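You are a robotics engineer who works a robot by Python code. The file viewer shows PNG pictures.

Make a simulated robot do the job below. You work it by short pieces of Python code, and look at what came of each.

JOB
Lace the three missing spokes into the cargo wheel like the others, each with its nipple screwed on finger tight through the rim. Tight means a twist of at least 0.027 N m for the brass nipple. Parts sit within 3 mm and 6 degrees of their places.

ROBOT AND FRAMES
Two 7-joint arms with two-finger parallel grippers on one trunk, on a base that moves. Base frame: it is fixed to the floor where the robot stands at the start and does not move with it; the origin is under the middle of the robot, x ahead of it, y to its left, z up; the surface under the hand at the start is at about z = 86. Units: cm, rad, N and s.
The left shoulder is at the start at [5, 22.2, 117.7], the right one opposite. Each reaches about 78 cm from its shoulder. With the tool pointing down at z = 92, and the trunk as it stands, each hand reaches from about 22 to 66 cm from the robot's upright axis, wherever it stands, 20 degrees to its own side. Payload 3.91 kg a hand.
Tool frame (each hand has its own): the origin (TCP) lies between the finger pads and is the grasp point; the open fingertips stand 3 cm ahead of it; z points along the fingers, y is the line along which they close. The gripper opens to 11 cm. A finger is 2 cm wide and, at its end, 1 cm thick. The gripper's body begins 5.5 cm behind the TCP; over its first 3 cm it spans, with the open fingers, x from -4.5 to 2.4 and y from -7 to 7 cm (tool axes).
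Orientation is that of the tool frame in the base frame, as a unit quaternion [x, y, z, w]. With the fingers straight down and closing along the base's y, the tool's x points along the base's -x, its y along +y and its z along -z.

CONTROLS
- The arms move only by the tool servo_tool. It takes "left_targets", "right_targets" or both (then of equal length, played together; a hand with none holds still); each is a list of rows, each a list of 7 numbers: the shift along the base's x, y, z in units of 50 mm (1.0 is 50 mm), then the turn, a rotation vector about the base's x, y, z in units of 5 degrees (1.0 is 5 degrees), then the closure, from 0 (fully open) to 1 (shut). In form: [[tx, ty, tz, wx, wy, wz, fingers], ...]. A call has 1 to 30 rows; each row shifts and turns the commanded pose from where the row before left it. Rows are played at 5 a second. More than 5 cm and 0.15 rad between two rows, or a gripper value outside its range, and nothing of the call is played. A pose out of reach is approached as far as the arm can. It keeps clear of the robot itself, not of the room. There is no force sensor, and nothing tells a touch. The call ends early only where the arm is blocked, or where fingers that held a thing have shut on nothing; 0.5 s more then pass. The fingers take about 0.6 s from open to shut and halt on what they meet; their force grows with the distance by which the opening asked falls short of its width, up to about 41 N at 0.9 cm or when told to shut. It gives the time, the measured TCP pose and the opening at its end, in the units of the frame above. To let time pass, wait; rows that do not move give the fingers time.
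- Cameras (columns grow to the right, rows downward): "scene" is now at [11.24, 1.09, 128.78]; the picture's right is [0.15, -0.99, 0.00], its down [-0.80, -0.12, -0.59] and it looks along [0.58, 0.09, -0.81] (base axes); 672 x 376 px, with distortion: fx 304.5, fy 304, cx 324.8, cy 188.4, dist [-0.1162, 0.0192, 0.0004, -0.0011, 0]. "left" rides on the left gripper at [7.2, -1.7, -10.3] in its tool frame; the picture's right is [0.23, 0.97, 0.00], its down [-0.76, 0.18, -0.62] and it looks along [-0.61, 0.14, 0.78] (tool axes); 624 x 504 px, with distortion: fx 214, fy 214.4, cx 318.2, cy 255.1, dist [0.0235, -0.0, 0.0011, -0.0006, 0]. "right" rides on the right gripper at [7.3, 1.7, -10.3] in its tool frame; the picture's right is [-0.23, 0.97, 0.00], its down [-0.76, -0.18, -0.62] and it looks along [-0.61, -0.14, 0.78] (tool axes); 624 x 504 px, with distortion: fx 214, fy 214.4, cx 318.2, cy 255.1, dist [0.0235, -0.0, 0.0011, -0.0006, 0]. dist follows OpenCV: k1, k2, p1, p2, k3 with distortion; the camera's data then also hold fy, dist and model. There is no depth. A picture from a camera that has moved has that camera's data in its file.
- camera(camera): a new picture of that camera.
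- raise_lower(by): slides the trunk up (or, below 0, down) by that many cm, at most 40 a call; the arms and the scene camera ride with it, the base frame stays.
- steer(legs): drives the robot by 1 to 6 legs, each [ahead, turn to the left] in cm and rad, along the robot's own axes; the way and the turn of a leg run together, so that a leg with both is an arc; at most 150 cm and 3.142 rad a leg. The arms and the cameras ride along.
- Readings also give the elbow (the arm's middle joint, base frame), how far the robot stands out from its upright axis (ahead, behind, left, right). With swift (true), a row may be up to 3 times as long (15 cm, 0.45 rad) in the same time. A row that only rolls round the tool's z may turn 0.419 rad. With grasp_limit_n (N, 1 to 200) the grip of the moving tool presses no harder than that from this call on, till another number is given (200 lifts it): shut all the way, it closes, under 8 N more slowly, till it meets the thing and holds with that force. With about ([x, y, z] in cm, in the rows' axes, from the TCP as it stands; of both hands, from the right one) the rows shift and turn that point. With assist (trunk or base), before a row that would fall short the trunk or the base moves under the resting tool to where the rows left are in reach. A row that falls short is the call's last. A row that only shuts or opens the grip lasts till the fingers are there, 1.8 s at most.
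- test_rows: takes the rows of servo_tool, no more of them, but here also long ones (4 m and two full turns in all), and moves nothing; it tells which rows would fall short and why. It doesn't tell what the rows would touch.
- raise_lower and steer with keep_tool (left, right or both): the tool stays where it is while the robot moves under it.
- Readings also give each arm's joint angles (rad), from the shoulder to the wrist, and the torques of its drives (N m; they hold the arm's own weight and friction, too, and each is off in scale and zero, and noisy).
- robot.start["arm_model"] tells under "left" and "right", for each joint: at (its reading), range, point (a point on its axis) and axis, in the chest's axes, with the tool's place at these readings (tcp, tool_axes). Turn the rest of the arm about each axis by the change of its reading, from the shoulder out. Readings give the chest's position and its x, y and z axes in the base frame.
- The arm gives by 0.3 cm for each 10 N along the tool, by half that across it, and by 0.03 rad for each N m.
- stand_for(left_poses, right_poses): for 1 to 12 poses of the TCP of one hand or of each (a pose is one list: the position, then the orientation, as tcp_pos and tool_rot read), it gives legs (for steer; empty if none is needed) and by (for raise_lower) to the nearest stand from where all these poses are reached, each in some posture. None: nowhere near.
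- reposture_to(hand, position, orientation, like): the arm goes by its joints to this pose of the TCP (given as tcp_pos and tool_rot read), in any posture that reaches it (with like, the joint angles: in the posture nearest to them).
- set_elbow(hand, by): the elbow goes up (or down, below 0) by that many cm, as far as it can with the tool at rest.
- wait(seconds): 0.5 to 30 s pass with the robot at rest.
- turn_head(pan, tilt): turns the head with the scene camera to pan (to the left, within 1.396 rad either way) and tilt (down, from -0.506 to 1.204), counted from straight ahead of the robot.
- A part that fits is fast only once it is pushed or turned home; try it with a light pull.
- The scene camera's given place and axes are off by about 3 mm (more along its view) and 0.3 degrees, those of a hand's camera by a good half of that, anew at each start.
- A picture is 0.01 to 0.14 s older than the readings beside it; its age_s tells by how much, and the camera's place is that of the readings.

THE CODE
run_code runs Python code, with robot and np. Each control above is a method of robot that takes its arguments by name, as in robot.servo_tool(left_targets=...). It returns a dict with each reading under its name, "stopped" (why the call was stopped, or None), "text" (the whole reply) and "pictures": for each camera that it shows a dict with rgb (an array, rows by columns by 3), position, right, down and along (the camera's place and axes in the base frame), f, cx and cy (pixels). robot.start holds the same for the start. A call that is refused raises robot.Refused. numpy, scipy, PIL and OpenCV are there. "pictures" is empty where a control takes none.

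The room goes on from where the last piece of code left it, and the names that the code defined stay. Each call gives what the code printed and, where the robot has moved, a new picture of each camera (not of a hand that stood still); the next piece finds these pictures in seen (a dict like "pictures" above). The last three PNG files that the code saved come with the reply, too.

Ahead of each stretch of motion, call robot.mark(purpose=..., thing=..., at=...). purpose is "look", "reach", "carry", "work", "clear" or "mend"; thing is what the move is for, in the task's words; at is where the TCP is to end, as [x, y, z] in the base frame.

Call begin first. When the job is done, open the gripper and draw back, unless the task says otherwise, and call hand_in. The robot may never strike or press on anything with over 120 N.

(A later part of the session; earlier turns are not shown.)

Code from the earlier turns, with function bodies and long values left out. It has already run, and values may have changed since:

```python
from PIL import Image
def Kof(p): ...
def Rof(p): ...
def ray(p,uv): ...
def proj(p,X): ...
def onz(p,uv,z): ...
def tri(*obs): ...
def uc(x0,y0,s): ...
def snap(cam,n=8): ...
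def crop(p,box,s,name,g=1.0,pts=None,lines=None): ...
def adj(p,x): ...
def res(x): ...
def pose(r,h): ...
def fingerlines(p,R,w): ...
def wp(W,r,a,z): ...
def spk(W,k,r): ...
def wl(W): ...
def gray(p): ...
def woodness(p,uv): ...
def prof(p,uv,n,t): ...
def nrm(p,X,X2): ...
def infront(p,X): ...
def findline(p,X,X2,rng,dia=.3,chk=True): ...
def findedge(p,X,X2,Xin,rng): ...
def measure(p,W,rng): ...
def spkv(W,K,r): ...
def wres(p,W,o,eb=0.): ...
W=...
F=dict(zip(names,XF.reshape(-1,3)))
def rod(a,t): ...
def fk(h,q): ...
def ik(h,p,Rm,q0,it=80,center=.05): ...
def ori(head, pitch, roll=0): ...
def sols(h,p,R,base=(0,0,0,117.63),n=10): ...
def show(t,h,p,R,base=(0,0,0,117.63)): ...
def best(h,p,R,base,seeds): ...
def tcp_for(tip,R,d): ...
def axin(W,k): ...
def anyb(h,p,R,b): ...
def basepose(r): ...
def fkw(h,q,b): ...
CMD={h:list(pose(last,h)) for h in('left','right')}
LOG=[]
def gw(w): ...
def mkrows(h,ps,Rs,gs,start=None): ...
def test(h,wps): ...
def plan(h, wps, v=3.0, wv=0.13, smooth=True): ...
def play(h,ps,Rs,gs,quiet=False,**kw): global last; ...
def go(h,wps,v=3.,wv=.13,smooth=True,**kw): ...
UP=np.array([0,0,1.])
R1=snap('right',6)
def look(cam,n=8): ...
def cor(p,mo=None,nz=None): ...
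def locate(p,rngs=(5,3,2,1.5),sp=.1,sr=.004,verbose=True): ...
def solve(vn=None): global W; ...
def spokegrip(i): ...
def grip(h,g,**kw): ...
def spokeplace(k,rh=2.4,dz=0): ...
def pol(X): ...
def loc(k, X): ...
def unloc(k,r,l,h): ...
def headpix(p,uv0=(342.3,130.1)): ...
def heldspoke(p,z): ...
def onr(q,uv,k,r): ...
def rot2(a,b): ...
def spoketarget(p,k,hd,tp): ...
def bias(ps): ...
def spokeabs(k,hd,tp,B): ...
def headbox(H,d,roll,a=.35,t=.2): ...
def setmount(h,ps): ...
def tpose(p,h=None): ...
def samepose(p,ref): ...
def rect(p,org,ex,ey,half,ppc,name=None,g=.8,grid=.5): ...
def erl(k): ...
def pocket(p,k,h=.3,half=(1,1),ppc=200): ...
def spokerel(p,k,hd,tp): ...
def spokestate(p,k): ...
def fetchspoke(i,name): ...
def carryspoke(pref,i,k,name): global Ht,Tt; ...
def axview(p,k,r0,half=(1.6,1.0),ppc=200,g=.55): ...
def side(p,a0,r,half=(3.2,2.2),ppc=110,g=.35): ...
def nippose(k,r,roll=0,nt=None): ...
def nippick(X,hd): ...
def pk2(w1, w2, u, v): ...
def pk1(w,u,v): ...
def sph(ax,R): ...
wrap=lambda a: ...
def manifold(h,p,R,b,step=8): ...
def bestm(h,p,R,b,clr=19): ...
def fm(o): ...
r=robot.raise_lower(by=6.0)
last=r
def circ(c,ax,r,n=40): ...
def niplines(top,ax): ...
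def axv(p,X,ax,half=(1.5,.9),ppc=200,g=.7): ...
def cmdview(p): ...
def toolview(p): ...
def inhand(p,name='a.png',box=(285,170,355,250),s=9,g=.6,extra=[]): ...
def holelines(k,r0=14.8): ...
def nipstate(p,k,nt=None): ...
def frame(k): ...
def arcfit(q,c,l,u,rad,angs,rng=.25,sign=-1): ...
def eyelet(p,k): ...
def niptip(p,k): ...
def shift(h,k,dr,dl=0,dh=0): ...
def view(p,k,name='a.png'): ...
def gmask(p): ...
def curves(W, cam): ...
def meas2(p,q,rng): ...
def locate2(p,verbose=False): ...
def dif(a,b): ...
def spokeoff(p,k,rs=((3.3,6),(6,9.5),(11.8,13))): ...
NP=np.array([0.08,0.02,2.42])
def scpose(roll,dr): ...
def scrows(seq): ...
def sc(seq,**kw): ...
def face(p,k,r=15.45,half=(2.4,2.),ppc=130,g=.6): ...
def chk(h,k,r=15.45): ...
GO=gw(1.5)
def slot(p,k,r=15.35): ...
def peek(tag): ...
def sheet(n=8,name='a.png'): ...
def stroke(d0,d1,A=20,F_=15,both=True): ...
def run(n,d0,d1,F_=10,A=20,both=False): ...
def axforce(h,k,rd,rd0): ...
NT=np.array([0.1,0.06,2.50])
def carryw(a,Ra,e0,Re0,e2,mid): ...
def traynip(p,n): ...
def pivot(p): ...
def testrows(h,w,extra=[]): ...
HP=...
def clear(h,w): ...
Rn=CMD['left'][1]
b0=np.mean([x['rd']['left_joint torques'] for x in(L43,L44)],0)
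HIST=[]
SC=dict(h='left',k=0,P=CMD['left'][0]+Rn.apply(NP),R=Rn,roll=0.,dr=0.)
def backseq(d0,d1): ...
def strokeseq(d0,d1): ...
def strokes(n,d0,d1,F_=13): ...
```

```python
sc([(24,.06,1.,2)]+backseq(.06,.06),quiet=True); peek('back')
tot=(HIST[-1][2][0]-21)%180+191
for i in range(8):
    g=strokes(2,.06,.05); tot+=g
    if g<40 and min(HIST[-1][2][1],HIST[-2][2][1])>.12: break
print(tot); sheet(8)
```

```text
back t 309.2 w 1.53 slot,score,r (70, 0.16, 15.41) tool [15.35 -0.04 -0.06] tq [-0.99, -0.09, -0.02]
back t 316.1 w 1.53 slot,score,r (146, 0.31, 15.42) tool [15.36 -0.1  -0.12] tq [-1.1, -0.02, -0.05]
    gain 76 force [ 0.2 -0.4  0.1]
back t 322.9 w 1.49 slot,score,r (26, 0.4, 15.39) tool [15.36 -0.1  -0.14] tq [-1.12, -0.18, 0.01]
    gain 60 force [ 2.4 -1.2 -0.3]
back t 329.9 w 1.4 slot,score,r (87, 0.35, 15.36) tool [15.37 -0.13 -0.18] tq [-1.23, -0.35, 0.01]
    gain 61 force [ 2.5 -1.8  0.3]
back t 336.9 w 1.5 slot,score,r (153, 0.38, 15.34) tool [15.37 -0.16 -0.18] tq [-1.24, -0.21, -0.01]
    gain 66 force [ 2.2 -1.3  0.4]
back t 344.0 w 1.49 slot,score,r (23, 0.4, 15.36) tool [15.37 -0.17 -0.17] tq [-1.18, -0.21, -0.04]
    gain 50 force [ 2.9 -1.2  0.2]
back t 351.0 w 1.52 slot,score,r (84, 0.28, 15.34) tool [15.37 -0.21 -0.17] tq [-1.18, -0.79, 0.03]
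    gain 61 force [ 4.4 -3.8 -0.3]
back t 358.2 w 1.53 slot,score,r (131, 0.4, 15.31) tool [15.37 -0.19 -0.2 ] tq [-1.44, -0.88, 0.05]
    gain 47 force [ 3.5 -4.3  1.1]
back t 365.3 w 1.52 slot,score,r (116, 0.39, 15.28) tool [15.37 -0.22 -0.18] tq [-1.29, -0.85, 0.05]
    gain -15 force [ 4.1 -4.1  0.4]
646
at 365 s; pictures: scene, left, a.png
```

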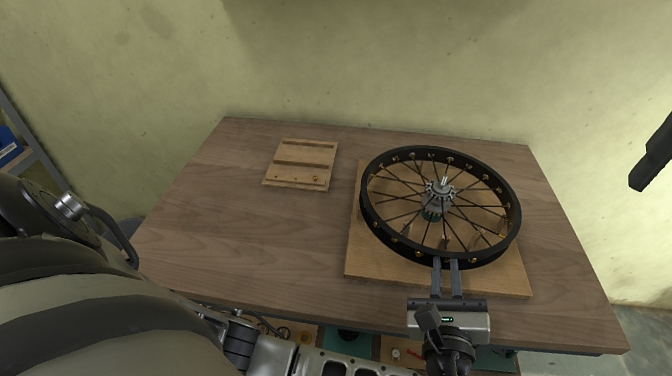

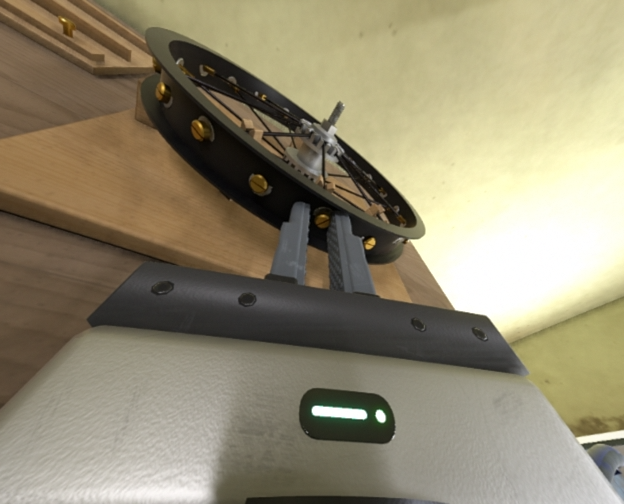

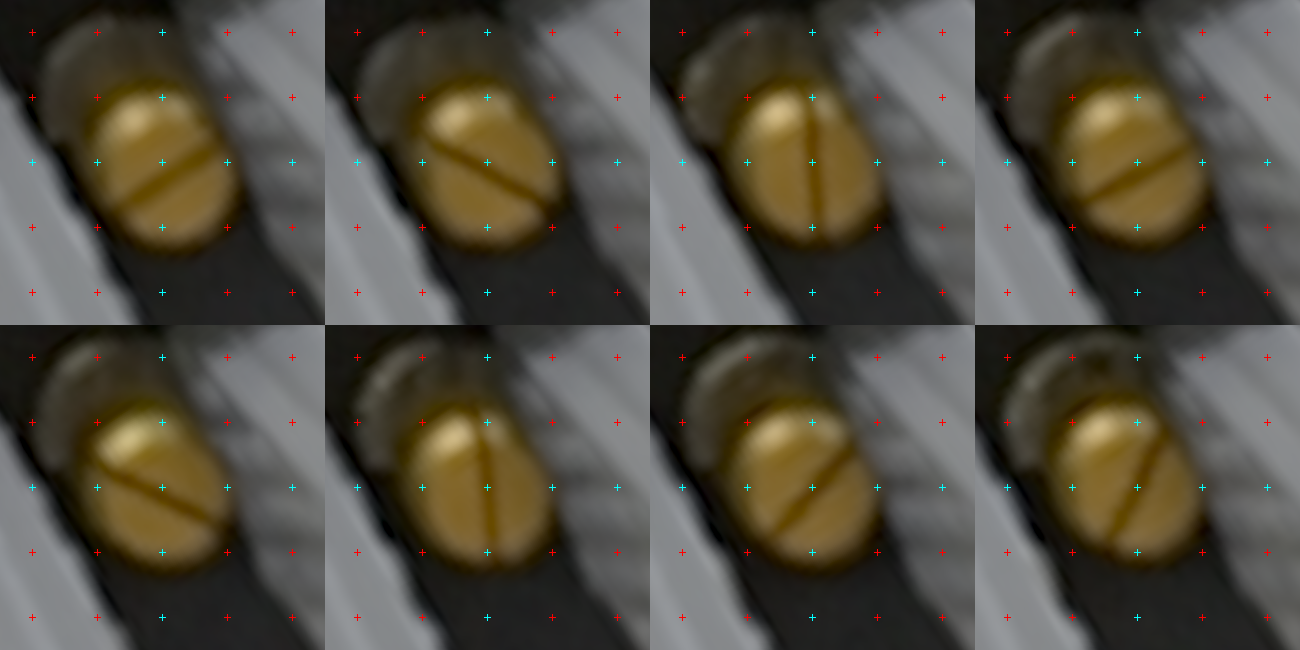

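```python
for h,c,R,rd in LOG[-26:]:
    p,Rr=pose(rd,'left'); print(rd['clock'],np.array(frame(0))@(p-c),(Rr*R.inv()).as_rotvec(degrees=True).round(2),rd['chest position'],round(basepose(rd)[2],4),rd['left_joint angles'])
print(last['text'])
```

```text
269.5 [ 0.159 -0.049  0.03 ] [ 0.07  0.02 -0.02] [0.03, -0.08, 123.24] -0.3428 [1.19, 0.918, -1.363, 0.93, 1.538, -1.471, -2.464]
270.8 [ 0.005 -0.176  0.073] [-0.02 -0.11 -0.01] [0.03, -0.08, 123.24] -0.3428 [1.19, 0.925, -1.361, 0.946, 1.538, -1.471, -2.454]
278.2 [ 0.013 -0.107 -0.045] [-0.1   0.24 -0.01] [-0.05, 0.03, 123.23] -0.3428 [0.262, 0.028, -1.197, 1.499, -1.314, -1.705, -1.569]
279.0 [0.11  0.012 0.027] [-0.1   0.24  0.15] [-0.05, 0.03, 123.23] -0.3428 [0.265, 0.03, -1.194, 1.504, -1.311, -1.702, -1.576]
280.7 [0.041 0.044 0.077] [-0.03  0.32  0.24] [-0.05, 0.04, 123.23] -0.3428 [0.278, 0.037, -1.178, 1.508, -1.295, -1.686, -1.581]
282.1 [-0.036 -0.058  0.092] [-0.19  0.31  0.24] [-0.06, 0.03, 123.23] -0.3428 [0.284, 0.045, -1.169, 1.506, -1.29, -1.674, -1.576]
283.5 [-0.011 -0.001 -0.008] [ 0.31  0.27 -0.05] [-0.07, 0.03, 123.23] -0.3428 [0.314, 0.012, -1.183, 1.445, -1.283, -1.737, -1.976]
285.3 [-0.025  0.033  0.045] [-0.18  0.14 -0.16] [-0.06, 0.04, 123.23] -0.3428 [0.25, 0.077, -1.148, 1.545, -1.319, -1.599, -1.216]
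287.5 [-0.003  0.02   0.14 ] [0.1  0.03 0.16] [-0.08, 0.03, 123.28] -0.3428 [0.314, 0.01, -1.18, 1.443, -1.285, -1.737, -1.976]
289.3 [ 0.092 -0.079  0.078] [-0.09  0.03  0.11] [-0.03, 0.0, 123.36] -0.3428 [0.25, 0.073, -1.147, 1.541, -1.323, -1.599, -1.215]
291.5 [ 0.028  0.111 -0.027] [-0.01  0.27 -0.2 ] [-0.04, -0.05, 123.34] -0.3429 [0.309, 0.014, -1.178, 1.45, -1.286, -1.731, -1.976]
293.2 [ 0.104 -0.088  0.076] [-0.16  0.19 -0.34] [-0.06, -0.01, 123.34] -0.3428 [0.26, 0.082, -1.159, 1.548, -1.306, -1.606, -1.213]
296.6 [ 0.145 -0.021  0.07 ] [ 0.07  0.22 -0.25] [-0.02, 0.01, 123.37] -0.3428 [0.258, 0.077, -1.159, 1.541, -1.311, -1.607, -1.218]
303.6 [-0.005 -0.057  0.052] [ 0.16  0.08 -0.14] [-0.02, 0.0, 123.31] -0.3428 [0.25, 0.077, -1.152, 1.543, -1.323, -1.6, -1.215]
305.6 [-0.019 -0.087  0.017] [0.2  0.56 0.1 ] [-0.03, -0.05, 123.37] -0.3429 [0.309, 0.014, -1.178, 1.452, -1.283, -1.733, -1.983]
306.4 [ 0.221 -0.074 -0.032] [0.72 0.37 0.14] [0.02, -0.08, 123.22] -0.3427 [0.305, 0.016, -1.18, 1.454, -1.288, -1.731, -1.953]
306.9 [ 0.351 -0.136 -0.046] [0.47 0.2  0.02] [0.03, -0.07, 123.22] -0.3428 [0.305, 0.014, -1.18, 1.45, -1.292, -1.731, -1.948]
309.2 [ 0.062 -0.246  0.056] [ 0.06  0.38 -0.28] [-0.03, -0.06, 123.22] -0.3428 [0.244, 0.077, -1.143, 1.546, -1.321, -1.592, -1.22]
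316.1 [-0.023 -0.287 -0.083] [ 0.24  0.07 -0.22] [-0.03, -0.06, 123.22] -0.3428 [0.255, 0.084, -1.159, 1.543, -1.314, -1.604, -1.215]
322.9 [-0.029 -0.309 -0.082] [ 0.31  0.53 -0.88] [-0.03, -0.01, 123.33] -0.3428 [0.251, 0.091, -1.155, 1.557, -1.307, -1.593, -1.222]
329.9 [ 0.02  -0.298 -0.15 ] [ 0.32  0.16 -0.65] [-0.02, -0.01, 123.33] -0.3428 [0.251, 0.089, -1.157, 1.55, -1.312, -1.595, -1.216]
336.9 [ 0.02 -0.34 -0.13] [ 0.24  0.38 -0.78] [-0.1, -0.03, 123.18] -0.3428 [0.244, 0.091, -1.148, 1.56, -1.314, -1.587, -1.223]
344.0 [ 0.092 -0.29   0.001] [ 0.4   0.42 -0.61] [-0.11, -0.04, 123.19] -0.3428 [0.239, 0.089, -1.143, 1.56, -1.318, -1.583, -1.227]
351.0 [ 0.134 -0.342 -0.056] [ 0.98  0.52 -1.2 ] [-0.12, -0.05, 123.18] -0.3429 [0.239, 0.096, -1.145, 1.567, -1.316, -1.578, -1.234]
358.2 [ 0.141 -0.34  -0.077] [ 0.9   0.63 -1.47] [0.03, -0.04, 123.3] -0.3429 [0.236, 0.098, -1.141, 1.569, -1.318, -1.571, -1.234]
365.3 [ 0.161 -0.378 -0.06 ] [ 0.98  0.62 -1.55] [-0.08, -0.13, 123.33] -0.3428 [0.241, 0.103, -1.15, 1.576, -1.307, -1.578, -1.237]
clock: 365.3
left_tcp_pos: [42.06, -9.2, 92.92]
left_tool_rot: [0.69, 0.154, 0.702, 0.088]
left_grip_width: 1.52
left_joint angles: [0.241, 0.103, -1.15, 1.576, -1.307, -1.578, -1.237]
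left_joint torques: [6.68, -1.08, 3.91, 4.52, -1.29, -0.85, 0.05]
left_elbow: [19.82, 17.95, 94.29]
right_tcp_pos: [32.98, -23.15, 124.03]
right_tool_rot: [0.173, 0.985, 0.002, 0.0]
right_grip_width: 10.99
right_joint angles: [2.246, 0.553, -1.758, 1.735, -0.979, 1.656, -1.981]
right_joint torques: [10.22, -0.51, 5.42, -2.85, 0.02, -0.02, 0.03]
right_elbow: [12.06, -42.73, 139.16]
left joints allow a turn about the tool's z of: [1.92, -2.269]
trunk travel left (down, up): [-47.5, 0.8]
robot x, y, heading: [0.36, -0.16, -0.338]
stands out: [46.2, 29.3, 29.6, 42.6]
chest position: [-0.08, -0.13, 123.33]
chest axes: [[0.9418, -0.3361, 0.0001], [0.3361, 0.9418, 0.0005], [-0.0003, -0.0005, 1.0]]
head pan, tilt: [0.679, 0.75]
at 365 s; pictures: none, as the robot has not moved
```

```python
sv=dict(SC); rows=np.array(mkrows('left',*scrows([(-21,.06,1.,1),(24,.05,1.,6)]+backseq(.06,.05)))); SC=sv
print(rows.round(4)); print([ (np.array(frame(0))@(rows[:,:3].round(d).sum(0)*5)).round(3) for d in(2,3,4)])
robot.mark(purpose='mend',thing='re-centre the fingers on the second nipple',at=CMD['left'][0].tolist())
SC['P']=SC['P']+.28*erl(0)[1]+.17*UP
sc([(-21,.1,GO,2)],quiet=True); peek('back'); print(axforce('left',0,last,b0)); sheet(4)
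```

```text
[[ 0.     0.     0.     0.     0.     0.     1.   ]
 [ 0.001 -0.007  0.003  1.461  0.257  0.219  1.   ]
 [ 0.001 -0.007  0.002  1.461  0.257  0.219  1.   ]
 [ 0.001 -0.007  0.001  1.461  0.257  0.219  1.   ]
 [ 0.002 -0.007 -0.     1.461  0.257  0.219  1.   ]
 [ 0.002 -0.007 -0.001  1.461  0.257  0.219  1.   ]
 [ 0.002 -0.007 -0.002  1.461  0.257  0.219  1.   ]
 [-0.     0.002  0.001 -0.39  -0.069 -0.058  0.864]
 [-0.001  0.003  0.001 -0.585 -0.103 -0.088  0.864]
 [-0.002  0.007  0.001 -1.559 -0.275 -0.234  0.864]
 [-0.002  0.007  0.    -1.559 -0.275 -0.234  0.864]
 [-0.002  0.007 -0.001 -1.559 -0.275 -0.234  0.864]
 [-0.001  0.007 -0.002 -1.559 -0.275 -0.234  0.864]
 [-0.001  0.007 -0.003 -1.559 -0.275 -0.234  0.864]]
[array([-0.009,  0.049,  0.001]), array([-0.002,  0.01 ,  0.   ]), array([ 0., -0., -0.])]
back t 365.9 w 1.47 slot,score,r (125, 0.39, 15.34) tool [15.36 -0.13 -0.05] tq [-1.33, -0.05, -0.01]
[ 4.8   -0.131  0.496]
at 366 s; pictures: scene, a.png
```

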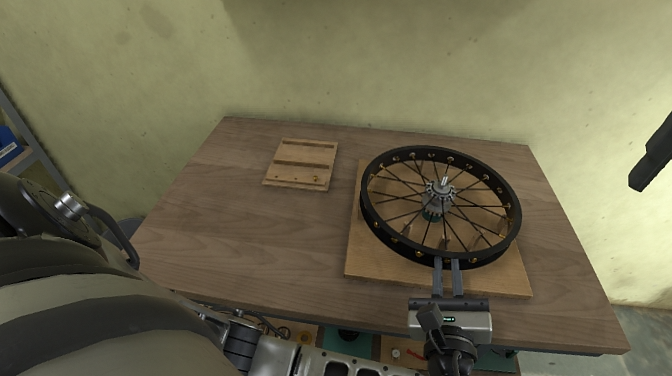

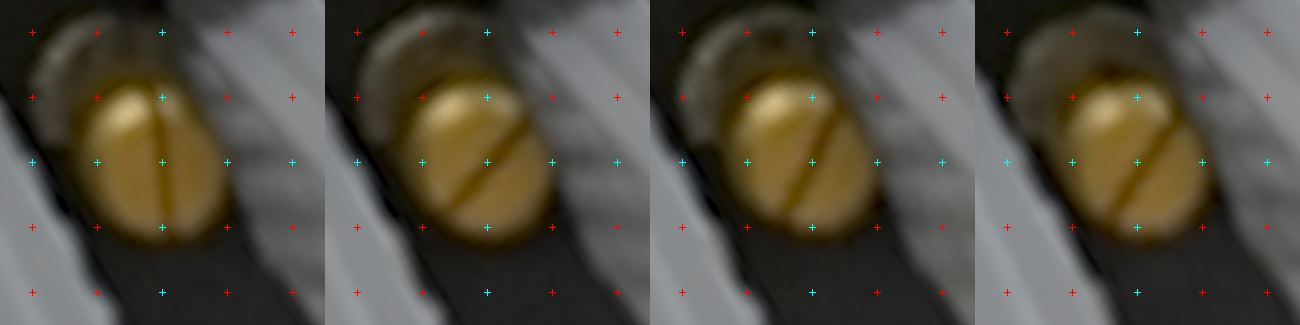

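```python
SC['P']=SC['P']+.1*erl(0)[1]+.03*UP-.2*axin(W,0)
sc([(-21,.1,GO,2)],quiet=True); peek('back'); print(axforce('left',0,last,b0)); sheet(4)
p=HIST[-1][1]; print((tpose(p)[1]*CMD['left'][1].inv()).as_rotvec(degrees=True))
```

```text
back t 366.4 w 1.48 slot,score,r (125, 0.39, 15.33) tool [15.38 -0.03 -0.02] tq [-1.0, -0.02, -0.03]
[ 0.426 -0.222 -0.248]
[ 0.914  0.404 -0.766]
at 366 s; pictures: scene, a.png
```

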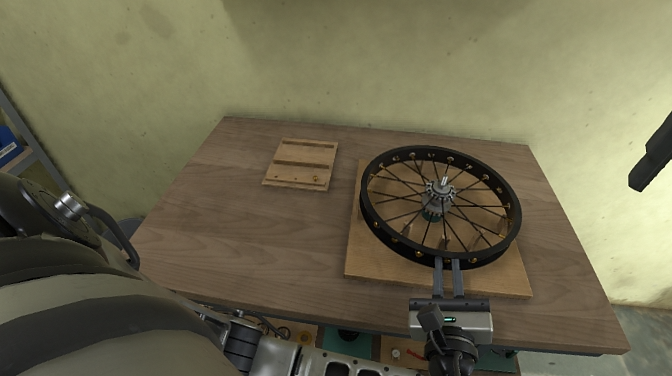

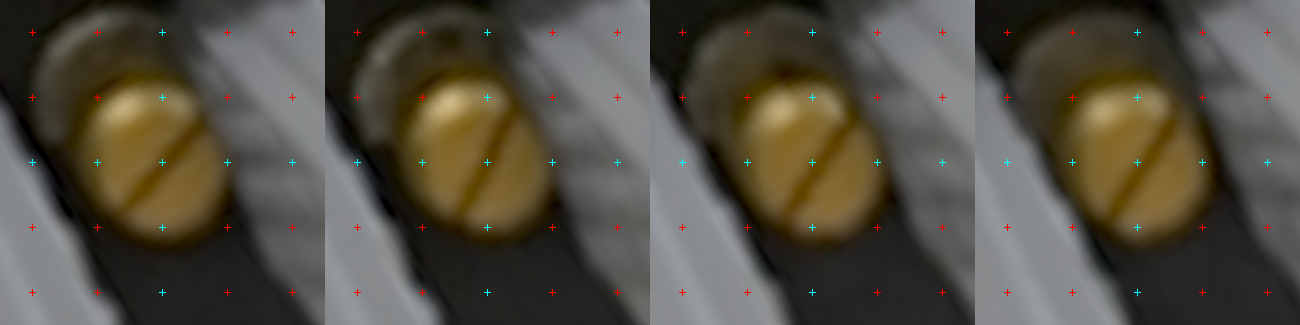

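```python
robot.mark(purpose='work',thing='screw the second nipple onto its spoke',at=CMD['left'][0].tolist())
TG=np.array([15.41,0.,0.02])
def recentre(gain=.6):
    p=HIST[-1][1]; k=SC['k']; t,R=tpose(p); e=TG-loc(k,t+R.apply(NT))[0]; f=axforce(SC['h'],k,p['rd'],b0)
    e=np.where(np.abs(e)>.04,e,0)*gain
    if f[0]>2: e[0]+=.03*f[0]
    e=np.clip(e,-.12,.12); SC['P']=SC['P']-axin(W,k)*e[0]+erl(k)[1]*e[1]+UP*e[2]
    return np.abs(e).max()>0
def stroke2(F_=13,A=21,both=False,n=5):
    d=SC['dr']; mv=recentre()
    sc(([(-A,d,GO,1)] if mv else [])+[(-A,d,1.,1)],quiet=True,grasp_limit_n=F_)
    assert .8<last[SC['h']+'_grip_width']<1.15,last['text']
    a0=HIST[-1][2]
    if both:
        sc([(A,d,1.,n)],quiet=True); peek('turned'); print('    force',axforce(SC['h'],SC['k'],last,b0).round(1)); sc([(A,d,GO,2),(-A,d,GO,5)],quiet=True)
    else: sc([(A,d,1.,n),(A,d,1.,1),(A,d,GO,2),(-A,d,GO,5)],quiet=True)
    assert not last['stopped']
    peek('back'); a1=HIST[-1][2]; g=(a1[0]-a0[0]+60)%180-60; print('    gain',g,'force',axforce(SC['h'],SC['k'],last,b0).round(1))
    return g,min(a0[1],a1[1])>.12
def run2(n,**kw):
    global tot
    for i in range(n):
        g,ok=stroke2(**kw); tot+=g
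        if ok and g<18: break
    print('total',tot)
tot=655
run2(2,both=True); run2(4); sheet(8)
```

```text
turned t 368.5 w 0.99 slot,score,r (163, 0.38, 15.41) tool [15.38 -0.05 -0.11] tq [-1.04, 0.05, 0.01]
    force [ 0.5  0.1 -0. ]
back t 370.6 w 1.49 slot,score,r (152, 0.38, 15.34) tool [15.41 -0.02 -0.06] tq [-1.12, -0.05, -0.04]
    gain 27 force [ 0.2 -0.5  0.2]
turned t 372.9 w 0.97 slot,score,r (14, 0.39, 15.35) tool [15.38 -0.1  -0.08] tq [-1.08, 0.08, 0.09]
    force [0.4 0.  0. ]
back t 375.1 w 1.44 slot,score,r (8, 0.4, 15.31) tool [15.44 -0.02 -0.  ] tq [-1.01, 0.08, 0.07]
    gain 36 force [ 1.   0.3 -0.3]
total 718
back t 379.2 w 1.48 slot,score,r (41, 0.32, 15.32) tool [15.42  0.   -0.02] tq [-1.07, -0.08, -0.03]
    gain 33 force [-0.2 -0.6  0.1]
back t 382.7 w 1.45 slot,score,r (81, 0.27, 15.31) tool [15.37 -0.   -0.02] tq [-1.1, 0.06, 0.04]
    gain 40 force [ 0.5 -0.  -0.1]
back t 386.3 w 1.5 slot,score,r (122, 0.39, 15.32) tool [15.33 -0.01  0.07] tq [-0.92, 0.06, 0.0]
    gain 41 force [ 0.3 -0.1 -0.6]
back t 390.4 w 1.45 slot,score,r (152, 0.38, 15.29) tool [15.45 -0.02  0.02] tq [-1.13, 0.1, -0.03]
    gain 30 force [-0.2 -0.1  0.3]
total 862
at 390 s; pictures: scene, a.png
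```

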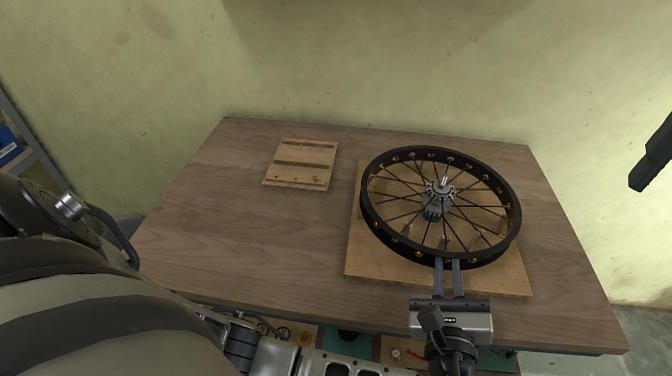

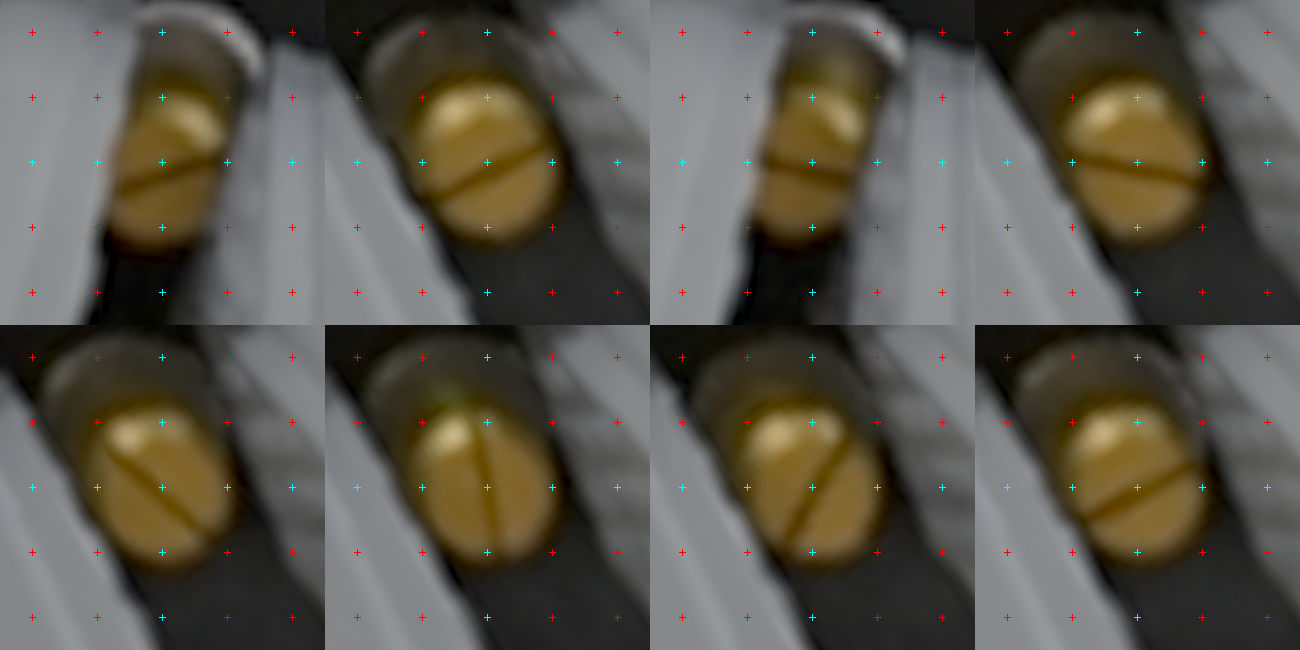

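```python
TG=np.array([15.39,0.,0.02])
def recentre(gain=.6):
    p=HIST[-1][1]; k=SC['k']; t,R=tpose(p); e=TG-loc(k,t+R.apply(NT))[0]; f=axforce(SC['h'],k,p['rd'],b0)
    e=np.where(np.abs(e)>.065,e,0)*gain
    if f[0]>2.5: e[0]+=.025*f[0]
    e=np.clip(e,-.12,.12); SC['P']=SC['P']-axin(W,k)*e[0]+erl(k)[1]*e[1]+UP*e[2]
    return np.abs(e).max()>0
run2(18); sheet(12)
```

```text
back t 394.2 w 1.48 slot,score,r (6, 0.4, 15.31) tool [15.43  0.02 -0.02] tq [-1.06, -0.07, 0.04]
    gain 34 force [-0.1 -0.7 -0.1]
back t 398.2 w 1.45 slot,score,r (47, 0.17, 15.3) tool [15.47 -0.02  0.02] tq [-1.02, 0.01, -0.07]
    gain 41 force [-0.  -0.2 -0. ]
back t 402.2 w 1.48 slot,score,r (85, 0.34, 15.28) tool [15.4   0.04  0.03] tq [-1.0, 0.07, -0.04]
    gain 38 force [ 0.2 -0.1 -0.3]
back t 406.0 w 1.45 slot,score,r (125, 0.39, 15.3) tool [15.41 -0.   -0.05] tq [-1.07, -0.11, 0.03]
    gain 40 force [ 1.  -0.7 -0. ]
back t 409.9 w 1.51 slot,score,r (156, 0.35, 15.27) tool [15.4   0.    0.06] tq [-0.95, 0.13, -0.01]
    gain 31 force [-1.3  0.2 -0.3]
back t 413.7 w 1.48 slot,score,r (11, 0.4, 15.26) tool [15.4  -0.01  0.02] tq [-1.12, 0.11, 0.02]
    gain 35 force [-0.1 -0.1  0.1]
back t 417.5 w 1.48 slot,score,r (51, 0.07, 15.24) tool [15.37  0.06  0.05] tq [-0.94, 0.12, 0.02]
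    gain 40 force [ 1.   0.3 -0.6]
back t 421.6 w 1.44 slot,score,r (92, 0.34, 15.25) tool [15.39 -0.09 -0.  ] tq [-1.05, 0.08, -0.02]
    gain 41 force [ 0.1  0.2 -0. ]
back t 425.7 w 1.49 slot,score,r (122, 0.4, 15.24) tool [15.4   0.02 -0.01] tq [-1.11, -0.06, 0.06]
    gain 30 force [-0.1 -0.7  0.1]
back t 429.4 w 1.48 slot,score,r (154, 0.4, 15.24) tool [15.45  0.02 -0.  ] tq [-1.02, 0.1, 0.05]
    gain 32 force [ 0.8  0.3 -0.2]
back t 433.3 w 1.5 slot,score,r (0, 0.4, 15.2) tool [15.4   0.03  0.  ] tq [-1.06, 0.01, 0.03]
    gain 26 force [ 0.4 -0.2  0.1]
back t 437.0 w 1.48 slot,score,r (30, 0.4, 15.22) tool [15.42 -0.02  0.05] tq [-1.12, 0.03, -0.05]
    gain 30 force [ 0.1 -0.3  0. ]
back t 441.1 w 1.46 slot,score,r (155, -0.0, 15.2) tool [15.42  0.06  0.09] tq [-1.11, 0.01, 0.01]
    gain -55 force [-0.6 -0.4  0.4]
back t 445.0 w 1.48 slot,score,r (102, 0.39, 15.23) tool [15.43  0.02  0.06] tq [-0.97, 0.1, 0.01]
    gain -53 force [ 0.4  0.1 -0.5]
back t 448.8 w 1.49 slot,score,r (130, 0.39, 15.22) tool [15.39  0.02 -0.05] tq [-1.16, 0.06, -0.02]
    gain 28 force [-0.9 -0.3  0.3]
back t 453.0 w 1.47 slot,score,r (166, 0.4, 15.24) tool [15.4  0.  -0. ] tq [-1.08, 0.01, -0.02]
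    gain 36 force [-0.4 -0.4  0. ]
back t 456.8 w 1.52 slot,score,r (0, 0.39, 15.2) tool [15.49  0.01  0.05] tq [-0.96, 0.08, 0.05]
    gain 14 force [ 0.7  0.2 -0.5]
total 1250
at 457 s; pictures: scene, a.png
```

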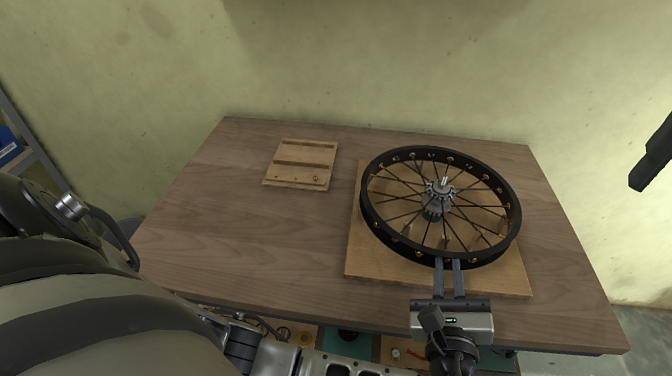

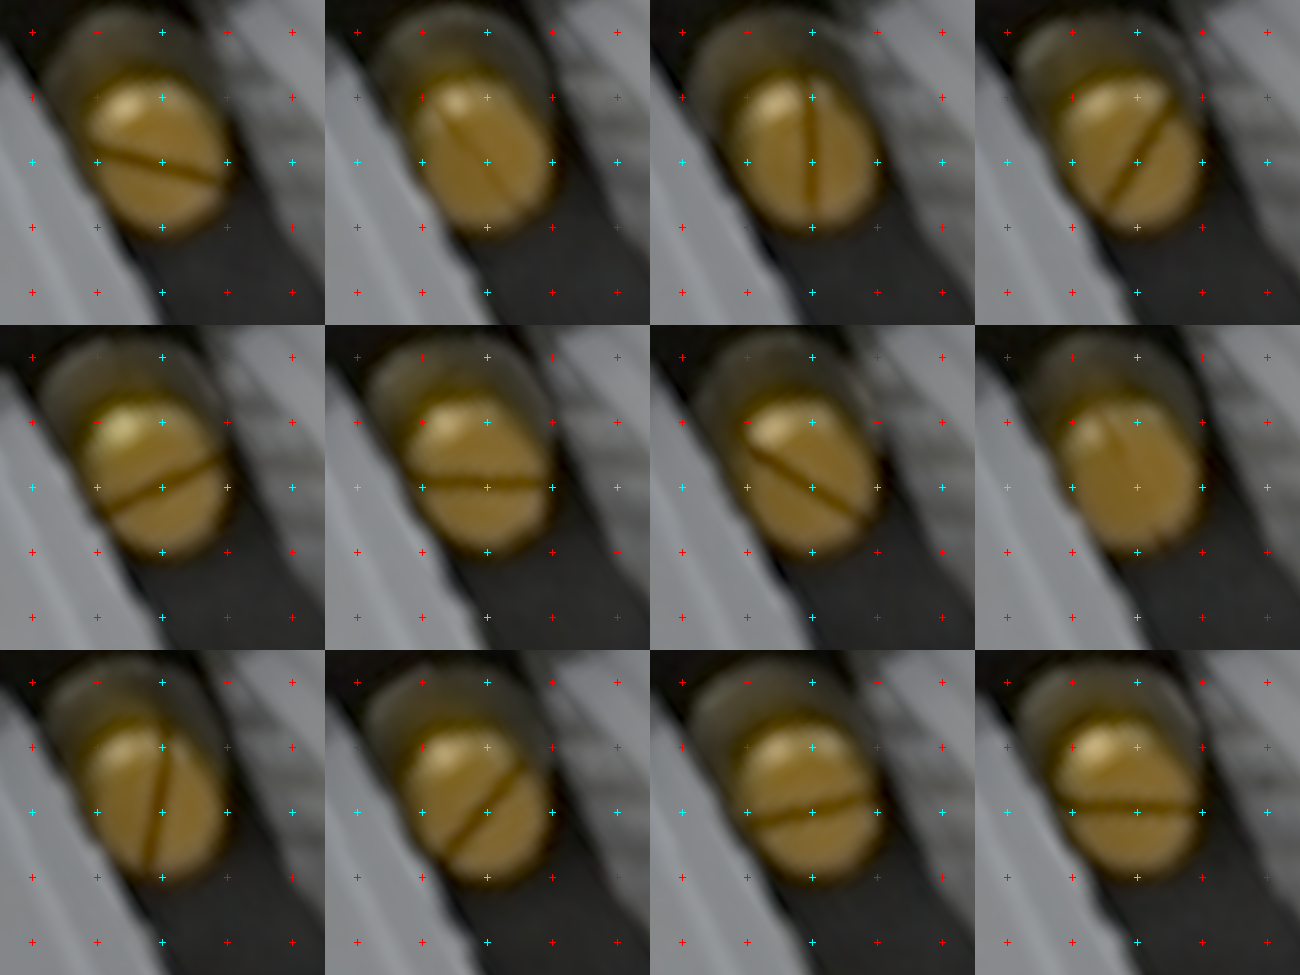

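```python
def tighten(F_=13,A=21):
    d=SC['dr']; mv=recentre()
    sc(([(-A,d,GO,1)] if mv else [])+[(-A,d,1.,1)],quiet=True,grasp_limit_n=F_)
    sc([(A,d,1.,7)],quiet=True); peek('turned'); print('    force',axforce(SC['h'],SC['k'],last,b0).round(1))
    sc([(A,d,GO,1)],quiet=True); peek('open'); sheet(4)
    Image.fromarray(np.hstack([crop(x[1],(290,125,350,200),8,None,.7) for x in HIST[-2:]])).save('b.png')
tighten()
```

```text
turned t 459.3 w 0.93 slot,score,r (35, 0.38, 15.22) tool [15.4  -0.01 -0.01] tq [-0.86, 0.04, -0.09]
    force [ 0.2  0.1 -0.5]
open t 459.8 w 1.46 slot,score,r (10, 0.4, 15.23) tool [15.4  -0.01 -0.01] tq [-1.02, 0.05, -0.03]
at 460 s; pictures: scene, left, a.png, b.png
```

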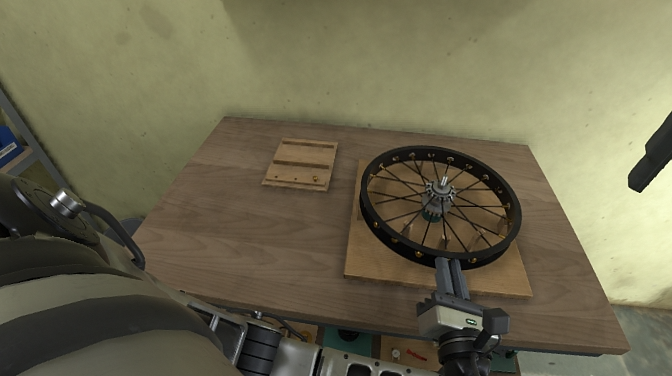

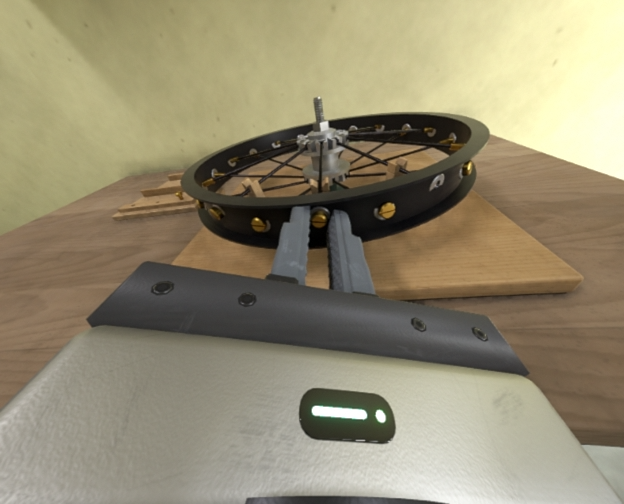

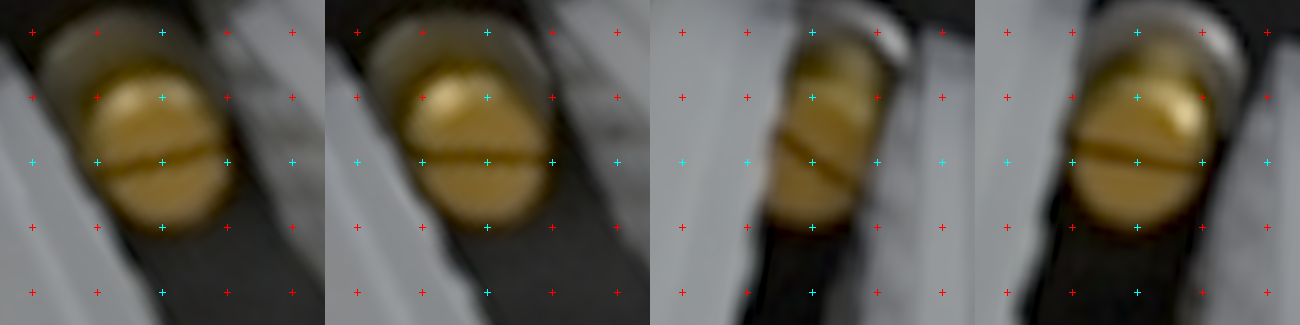

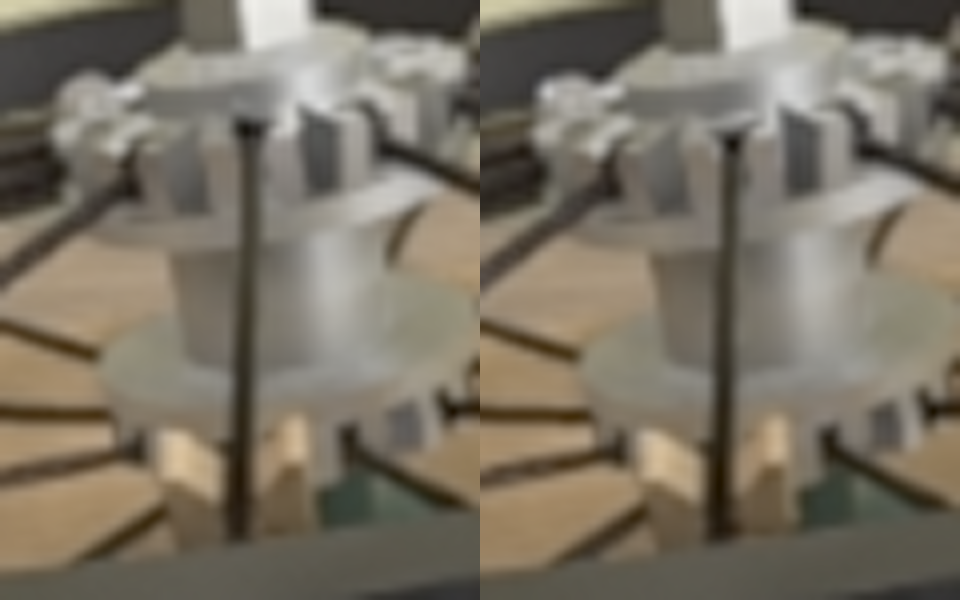

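```python
sc([(-21,SC['dr'],GO,5)],quiet=True); peek('back'); tighten()
```

```text
back t 461.4 w 1.46 slot,score,r (10, 0.4, 15.18) tool [15.4   0.09  0.08] tq [-1.12, 0.0, 0.07]
turned t 463.9 w 0.99 slot,score,r (30, 0.38, 15.19) tool [15.4  -0.06  0.02] tq [-1.23, -0.34, -0.08]
    force [ 0.1 -1.8  1. ]
open t 464.6 w 1.46 slot,score,r (10, 0.4, 15.21) tool [15.4  -0.18  0.01] tq [-1.14, -0.01, 0.05]
at 465 s; pictures: scene, a.png, b.png
```

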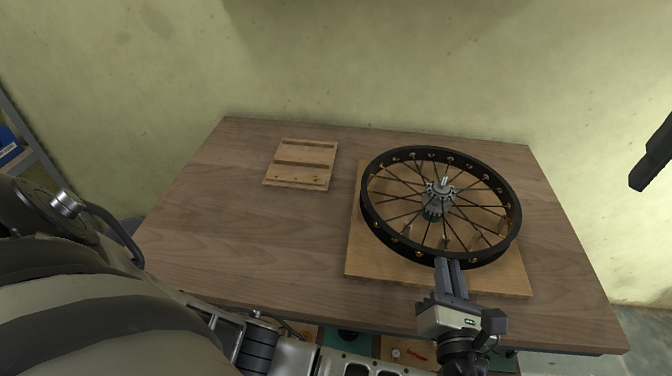

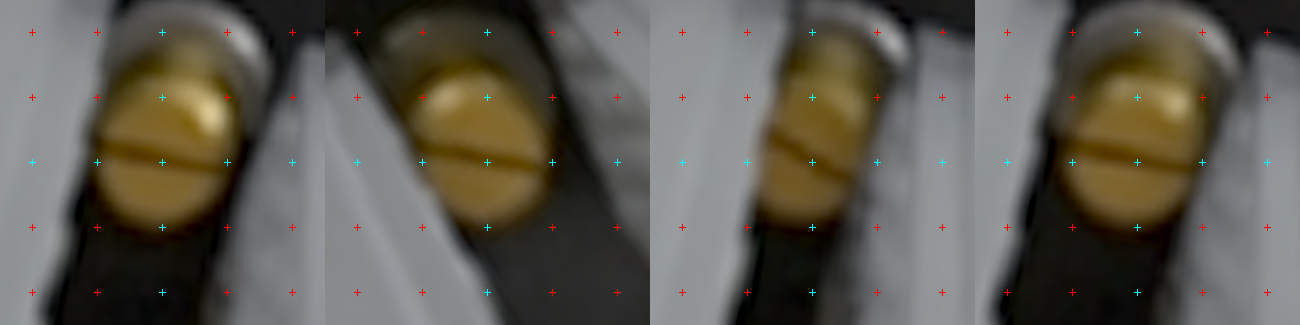

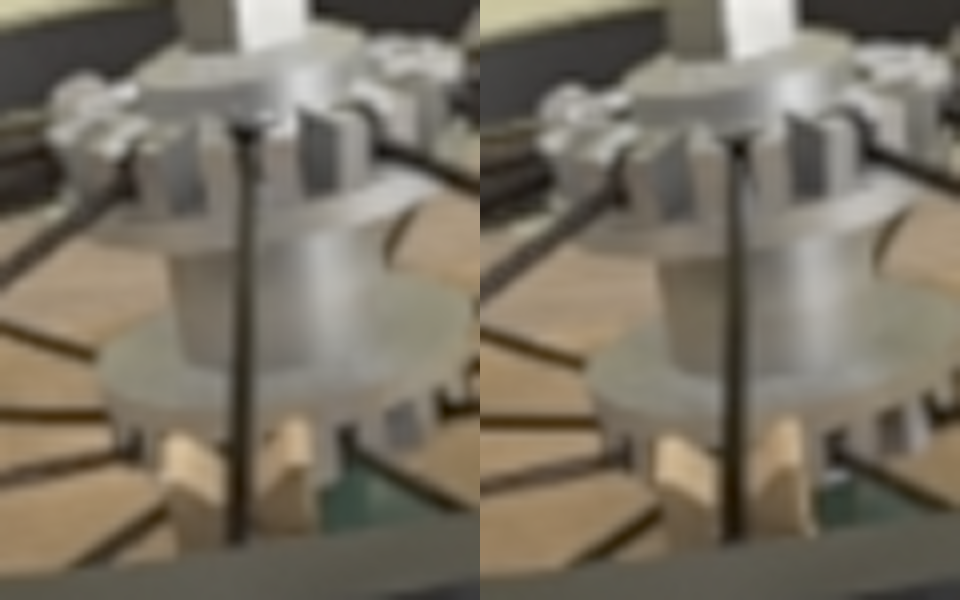

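```python
HIST2=HIST
q=cor(R1); print('stool',onz(q,(92,60),0),onz(q,(92,60),30),onz(q,(85,125),0),onz(q,(0,20),30),'caster',onz(q,(285,5),5),'chair',onz(q,(192,68),0),onz(q,(125,60),45),onz(q,(247,150),45))
for hd in(30,35,40,45):
    b=(0,0,np.radians(hd),123.3); print('==',hd)
    for yaw in(220,170,130,46):
        o=manifold('right',*nippick(F['s3'],yaw),b,10); o=[x for x in o if x[2][1]<1.5 and x[2][5]>0 and x[2][2]<0]
        print('  pick',yaw,fm(max(o,key=lambda x:x[0])) if o else None)
    o=manifold('right',*nippose(2,16),b,20)
    for x in o:
        if x[0]>.3 and x[1]>24: print('     ',fm(x))
```

```text
stool [-30.67  -97.089   0.   ] [-17.249 -78.861  30.   ] [ -21.122 -126.624    0.   ] [-35.175 -91.881  30.   ] caster [  2.442 -16.845   5.   ] chair [ -6.624 -63.117   0.   ] [ -5.807 -62.04   45.   ] [ 29.18  -50.045  45.   ]
== 30
  pick 220 0.04 clr40 q[ 1.4  0.  -1.6  0.4 -1.6  1.2 -3. ] el[ 40.  -1. 117.]
  pick 170 None
  pick 130 None
  pick 46 None
      0.30 clr40 q[-0.8  0.5  0.4  1.8 -0.2  0.6 -2.3] el[  8. -40. 105.]
      0.45 clr35 q[-0.7  0.3  0.6  1.8  2.4 -0.8  1.2] el[  6. -34. 101.]
      0.45 clr35 q[-0.7  0.3  0.6  1.8 -0.7  0.8 -1.9] el[  6. -34. 101.]
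      0.50 clr28 q[-0.5  0.1  0.8  1.8  2.1 -1.   1.5] el[  6. -27.  97.]
      0.50 clr28 q[-0.5  0.1  0.8  1.8 -1.1  1.  -1.7] el[  6. -27.  97.]
== 35
  pick 220 0.22 clr44 q[ 1.4  0.3 -1.7  0.7 -1.6  1.2 -2.8] el[ 44.  -4. 117.]
  pick 170 0.53 clr42 q[ 1.4  0.2 -1.7  0.6 -1.7  1.3 -1.9] el[ 42.  -1. 117.]
  pick 130 None
  pick 46 None
      0.37 clr34 q[-0.8  0.3  0.7  1.8  2.5 -0.8  1.2] el[  6. -33. 102.]
      0.37 clr34 q[-0.8  0.3  0.7  1.8 -0.7  0.8 -2. ] el[  6. -33. 102.]
      0.46 clr28 q[-0.6  0.1  0.9  1.8  2.1 -1.   1.4] el[  6. -27.  98.]
      0.46 clr28 q[-0.6  0.1  0.9  1.8 -1.   1.  -1.7] el[  6. -27.  98.]
== 40
  pick 220 0.32 clr47 q[ 1.4  0.5 -1.7  0.9 -1.6  1.2 -2.7] el[ 46.  -6. 118.]
  pick 170 0.73 clr45 q[ 1.4  0.4 -1.7  0.8 -1.7  1.3 -1.8] el[ 45.  -3. 118.]
  pick 130 0.53 clr44 q[ 1.4  0.3 -1.6  0.6 -1.7  1.4 -1.2] el[ 44.   0. 117.]
  pick 46 None
      0.42 clr27 q[-0.7  0.   0.9  1.8  2.2 -1.   1.4] el[  6. -26.  99.]
      0.42 clr27 q[-0.7  0.   0.9  1.8 -0.9  1.  -1.8] el[  6. -26.  99.]
== 45
  pick 220 0.40 clr49 q[ 1.5  0.6 -1.9  1.1 -1.5  1.1 -2.6] el[ 48.  -6. 120.]
  pick 170 0.74 clr48 q[ 1.4  0.6 -1.7  1.  -1.7  1.3 -1.7] el[ 47.  -4. 118.]
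  pick 130 0.70 clr47 q[ 1.4  0.5 -1.8  0.8 -1.6  1.3 -1.1] el[ 47.  -1. 119.]
  pick 46 0.27 clr44 q[ 1.3  0.3 -1.5  0.3 -1.6  1.5  0. ] el[ 44.   4. 117.]
      0.37 clr27 q[-0.7 -0.   1.   1.8  2.3 -1.1  1.4] el[  7. -26. 100.]
      0.37 clr27 q[-0.7 -0.   1.   1.8 -0.9  1.1 -1.8] el[  7. -26. 100.]
at 465 s; pictures: none, as the robot has not moved
```

```python
p1=scpose(21,1.5); e0,Re0=nippose(0,20.5); park=np.array([41.,13,108]); Rk=ori(-20,35)
w=[(p1[0],p1[1],None,.7),(e0+[0,1,2.5],Re0,gw(2.5),1.8),(park,Rk,0.,4)]
res_=testrows('left',w); print(res_,clear('left',w)); assert res_.startswith('every')
robot.mark(purpose='clear',thing='second nipple, now tight',at=park.tolist())
go('left',w,grasp_limit_n=200)
L50=look('left'); locate(L50); crop(L50,(300,40,624,300),4,'b.png',.6)
a3,Ra3=nippick(F['s3'],180)
robot.mark(purpose='reach',thing='third nipple on the tray',at=a3.tolist())
r=robot.steer(legs=[[0,1.01]]); last=r; print(r['text'])
r=robot.turn_head(pan=-0.75,tilt=0.8); last=r
```

```text
left hand would fall short: row 12, 13, 14, 15 (row 12: joint 4 at its end (1 is at the shoulder); short by 3.7 cm and 0.105 rad; the last pose is in reach with the trunk moved by -25.0 cm; with assist the robot looks for a place from which the rows are in reach) [ 0.   0.   0.   0.   0.4  1.5  2.   2.5  3.5  4.8  6.6  8.7 10.9 12.5 13.4]
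Traceback (most recent call last):
  File "code93", line 4, in <module>
    res_=testrows('left',w); print(res_,clear('left',w)); assert res_.startswith('every')
                                                                 ~~~~~~~~~~~~~~~^^^^^^^^^
AssertionError
at 465 s; pictures: scene
```

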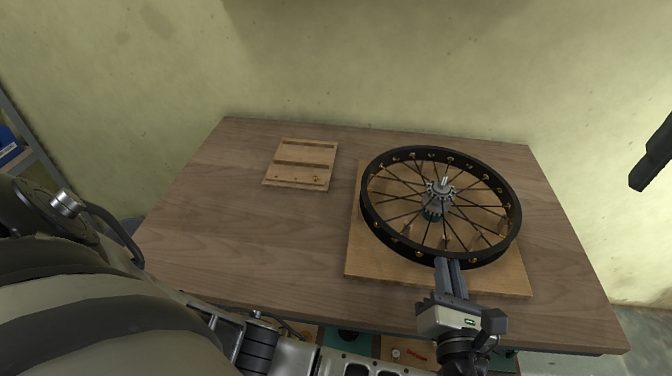

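```python
for park,Rk in[([48.,12,105],ori(-10,45)),([46.,10,103],ori(-10,45)),([52.,12,105],ori(0,55))]:
    park=np.array(park); w=[(p1[0],p1[1],None,.7),(e0+[0,1,2.5],Re0,gw(2.5),1.8),(park,Rk,0.,4)]
    res_=testrows('left',w); print(res_,clear('left',w))
    if res_.startswith('every'): break
else: raise Exception()
HPs=HP; HP=np.vstack([HP,[[0,s*4.,3] for s in(1,-1)]]); cl=clear('left',w); HP=HPs; print(cl); assert cl[6:].min()>1.5
robot.mark(purpose='clear',thing='second nipple, now tight',at=park.tolist())
go('left',w,grasp_limit_n=200)
L50=look('left'); locate(L50); crop(L50,(300,40,624,340),4,'b.png',.6)
a3,Ra3=nippick(F['s3'],180)
robot.mark(purpose='reach',thing='third nipple on the tray',at=a3.tolist())
r=robot.steer(legs=[[0,1.01]]); last=r; print(r['text'])
r=robot.turn_head(pan=-0.7,tilt=0.8); last=r
```

```text
every row is in reach [0.  0.  0.  0.  0.4 1.5 1.6 1.4 1.4 2.1 3.3 4.7 6.2 7.5 8.2]
[0.  0.  0.  0.  0.4 1.5 1.6 1.4 1.4 2.1 3.3 4.7 6.2 7.5 8.1]
Traceback (most recent call last):
  File "code94", line 7, in <module>
    HPs=HP; HP=np.vstack([HP,[[0,s*4.,3] for s in(1,-1)]]); cl=clear('left',w); HP=HPs; print(cl); assert cl[6:].min()>1.5
                                                                                                          ^^^^^^^^^^^^^^^^
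AssertionError
at 465 s; pictures: scene
```

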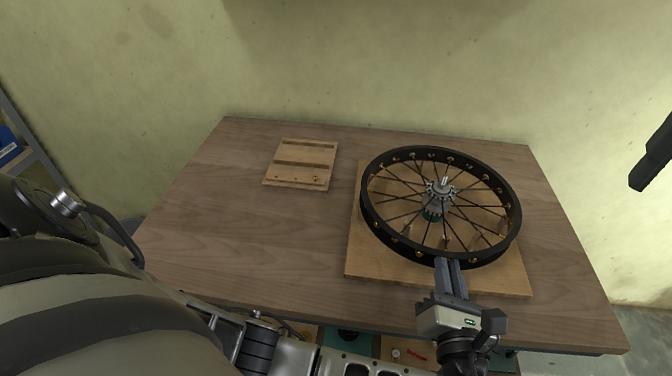

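```python
w=[(p1[0],p1[1],None,.7),(e0+[-1.2,1.5,4],Re0,gw(2.5),2.),(park,Rk,0.,4)]
res_=testrows('left',w); cl=clear('left',w); print(res_,cl); assert res_.startswith('every') and cl[6:].min()>1.8
robot.mark(purpose='clear',thing='second nipple, now tight',at=park.tolist())
go('left',w,grasp_limit_n=200)
L50=look('left'); locate(L50); crop(L50,(300,40,624,340),4,'b.png',.6)
a3,Ra3=nippick(F['s3'],180)
robot.mark(purpose='reach',thing='third nipple on the tray',at=a3.tolist())
r=robot.steer(legs=[[0,1.01]]); last=r; print(r['text'])
r=robot.turn_head(pan=-0.7,tilt=0.8); last=r
```

```text
every row is in reach [0.  0.  0.  0.  0.8 2.3 3.  3.  2.8 3.2 4.1 5.2 6.5 7.6 8.2]
left t 468.0 pos [ 48.17  12.73 104.86] err [ 0.17  0.73 -0.14] [ 0.12  0.72 -1.53] w 10.97 q [0.182, 0.819, -0.164, 2.443, 0.459, -1.655, -2.361] tq [6.33, 6.01, 3.92, 2.35, -0.66, 0.4, 0.05] chest [0.06, -0.01, 123.19]
locate [-0.12  -0.131 -0.012 -0.    -0.     0.   ] 376 0.092
clock: 471.0
left_tcp_pos: [14.52, 47.64, 104.81]
left_tool_rot: [0.85, 0.368, 0.346, -0.15]
left_grip_width: 10.97
left_joint angles: [0.176, 0.808, -0.161, 2.442, 0.449, -1.658, -2.37]
left_joint torques: [6.31, 5.53, 3.9, 2.19, -0.64, 0.4, 0.05]
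left_elbow: [-19.09, 40.39, 103.32]
right_tcp_pos: [37.03, 16.0, 124.12]
right_tool_rot: [-0.328, 0.945, 0.002, 0.0]
right_grip_width: 10.99
right_joint angles: [2.244, 0.552, -1.758, 1.735, -0.981, 1.656, -1.981]
right_joint torques: [10.83, -0.43, 5.77, -2.72, 0.06, -0.12, 0.04]
right_elbow: [42.85, -12.04, 139.43]
trunk travel left (down, up): [-47.4, 0.8]
robot x, y, heading: [0.22, 0.24, 0.675]
stands out: [44.8, 29.3, 50.8, 42.5]
chest position: [0.07, -0.03, 123.22]
chest axes: [[0.7813, 0.6242, 0.0], [-0.6242, 0.7813, 0.0002], [0.0001, -0.0001, 1.0]]
head pan, tilt: [0.679, 0.75]
at 473 s; pictures: scene, right, left, b.png
```

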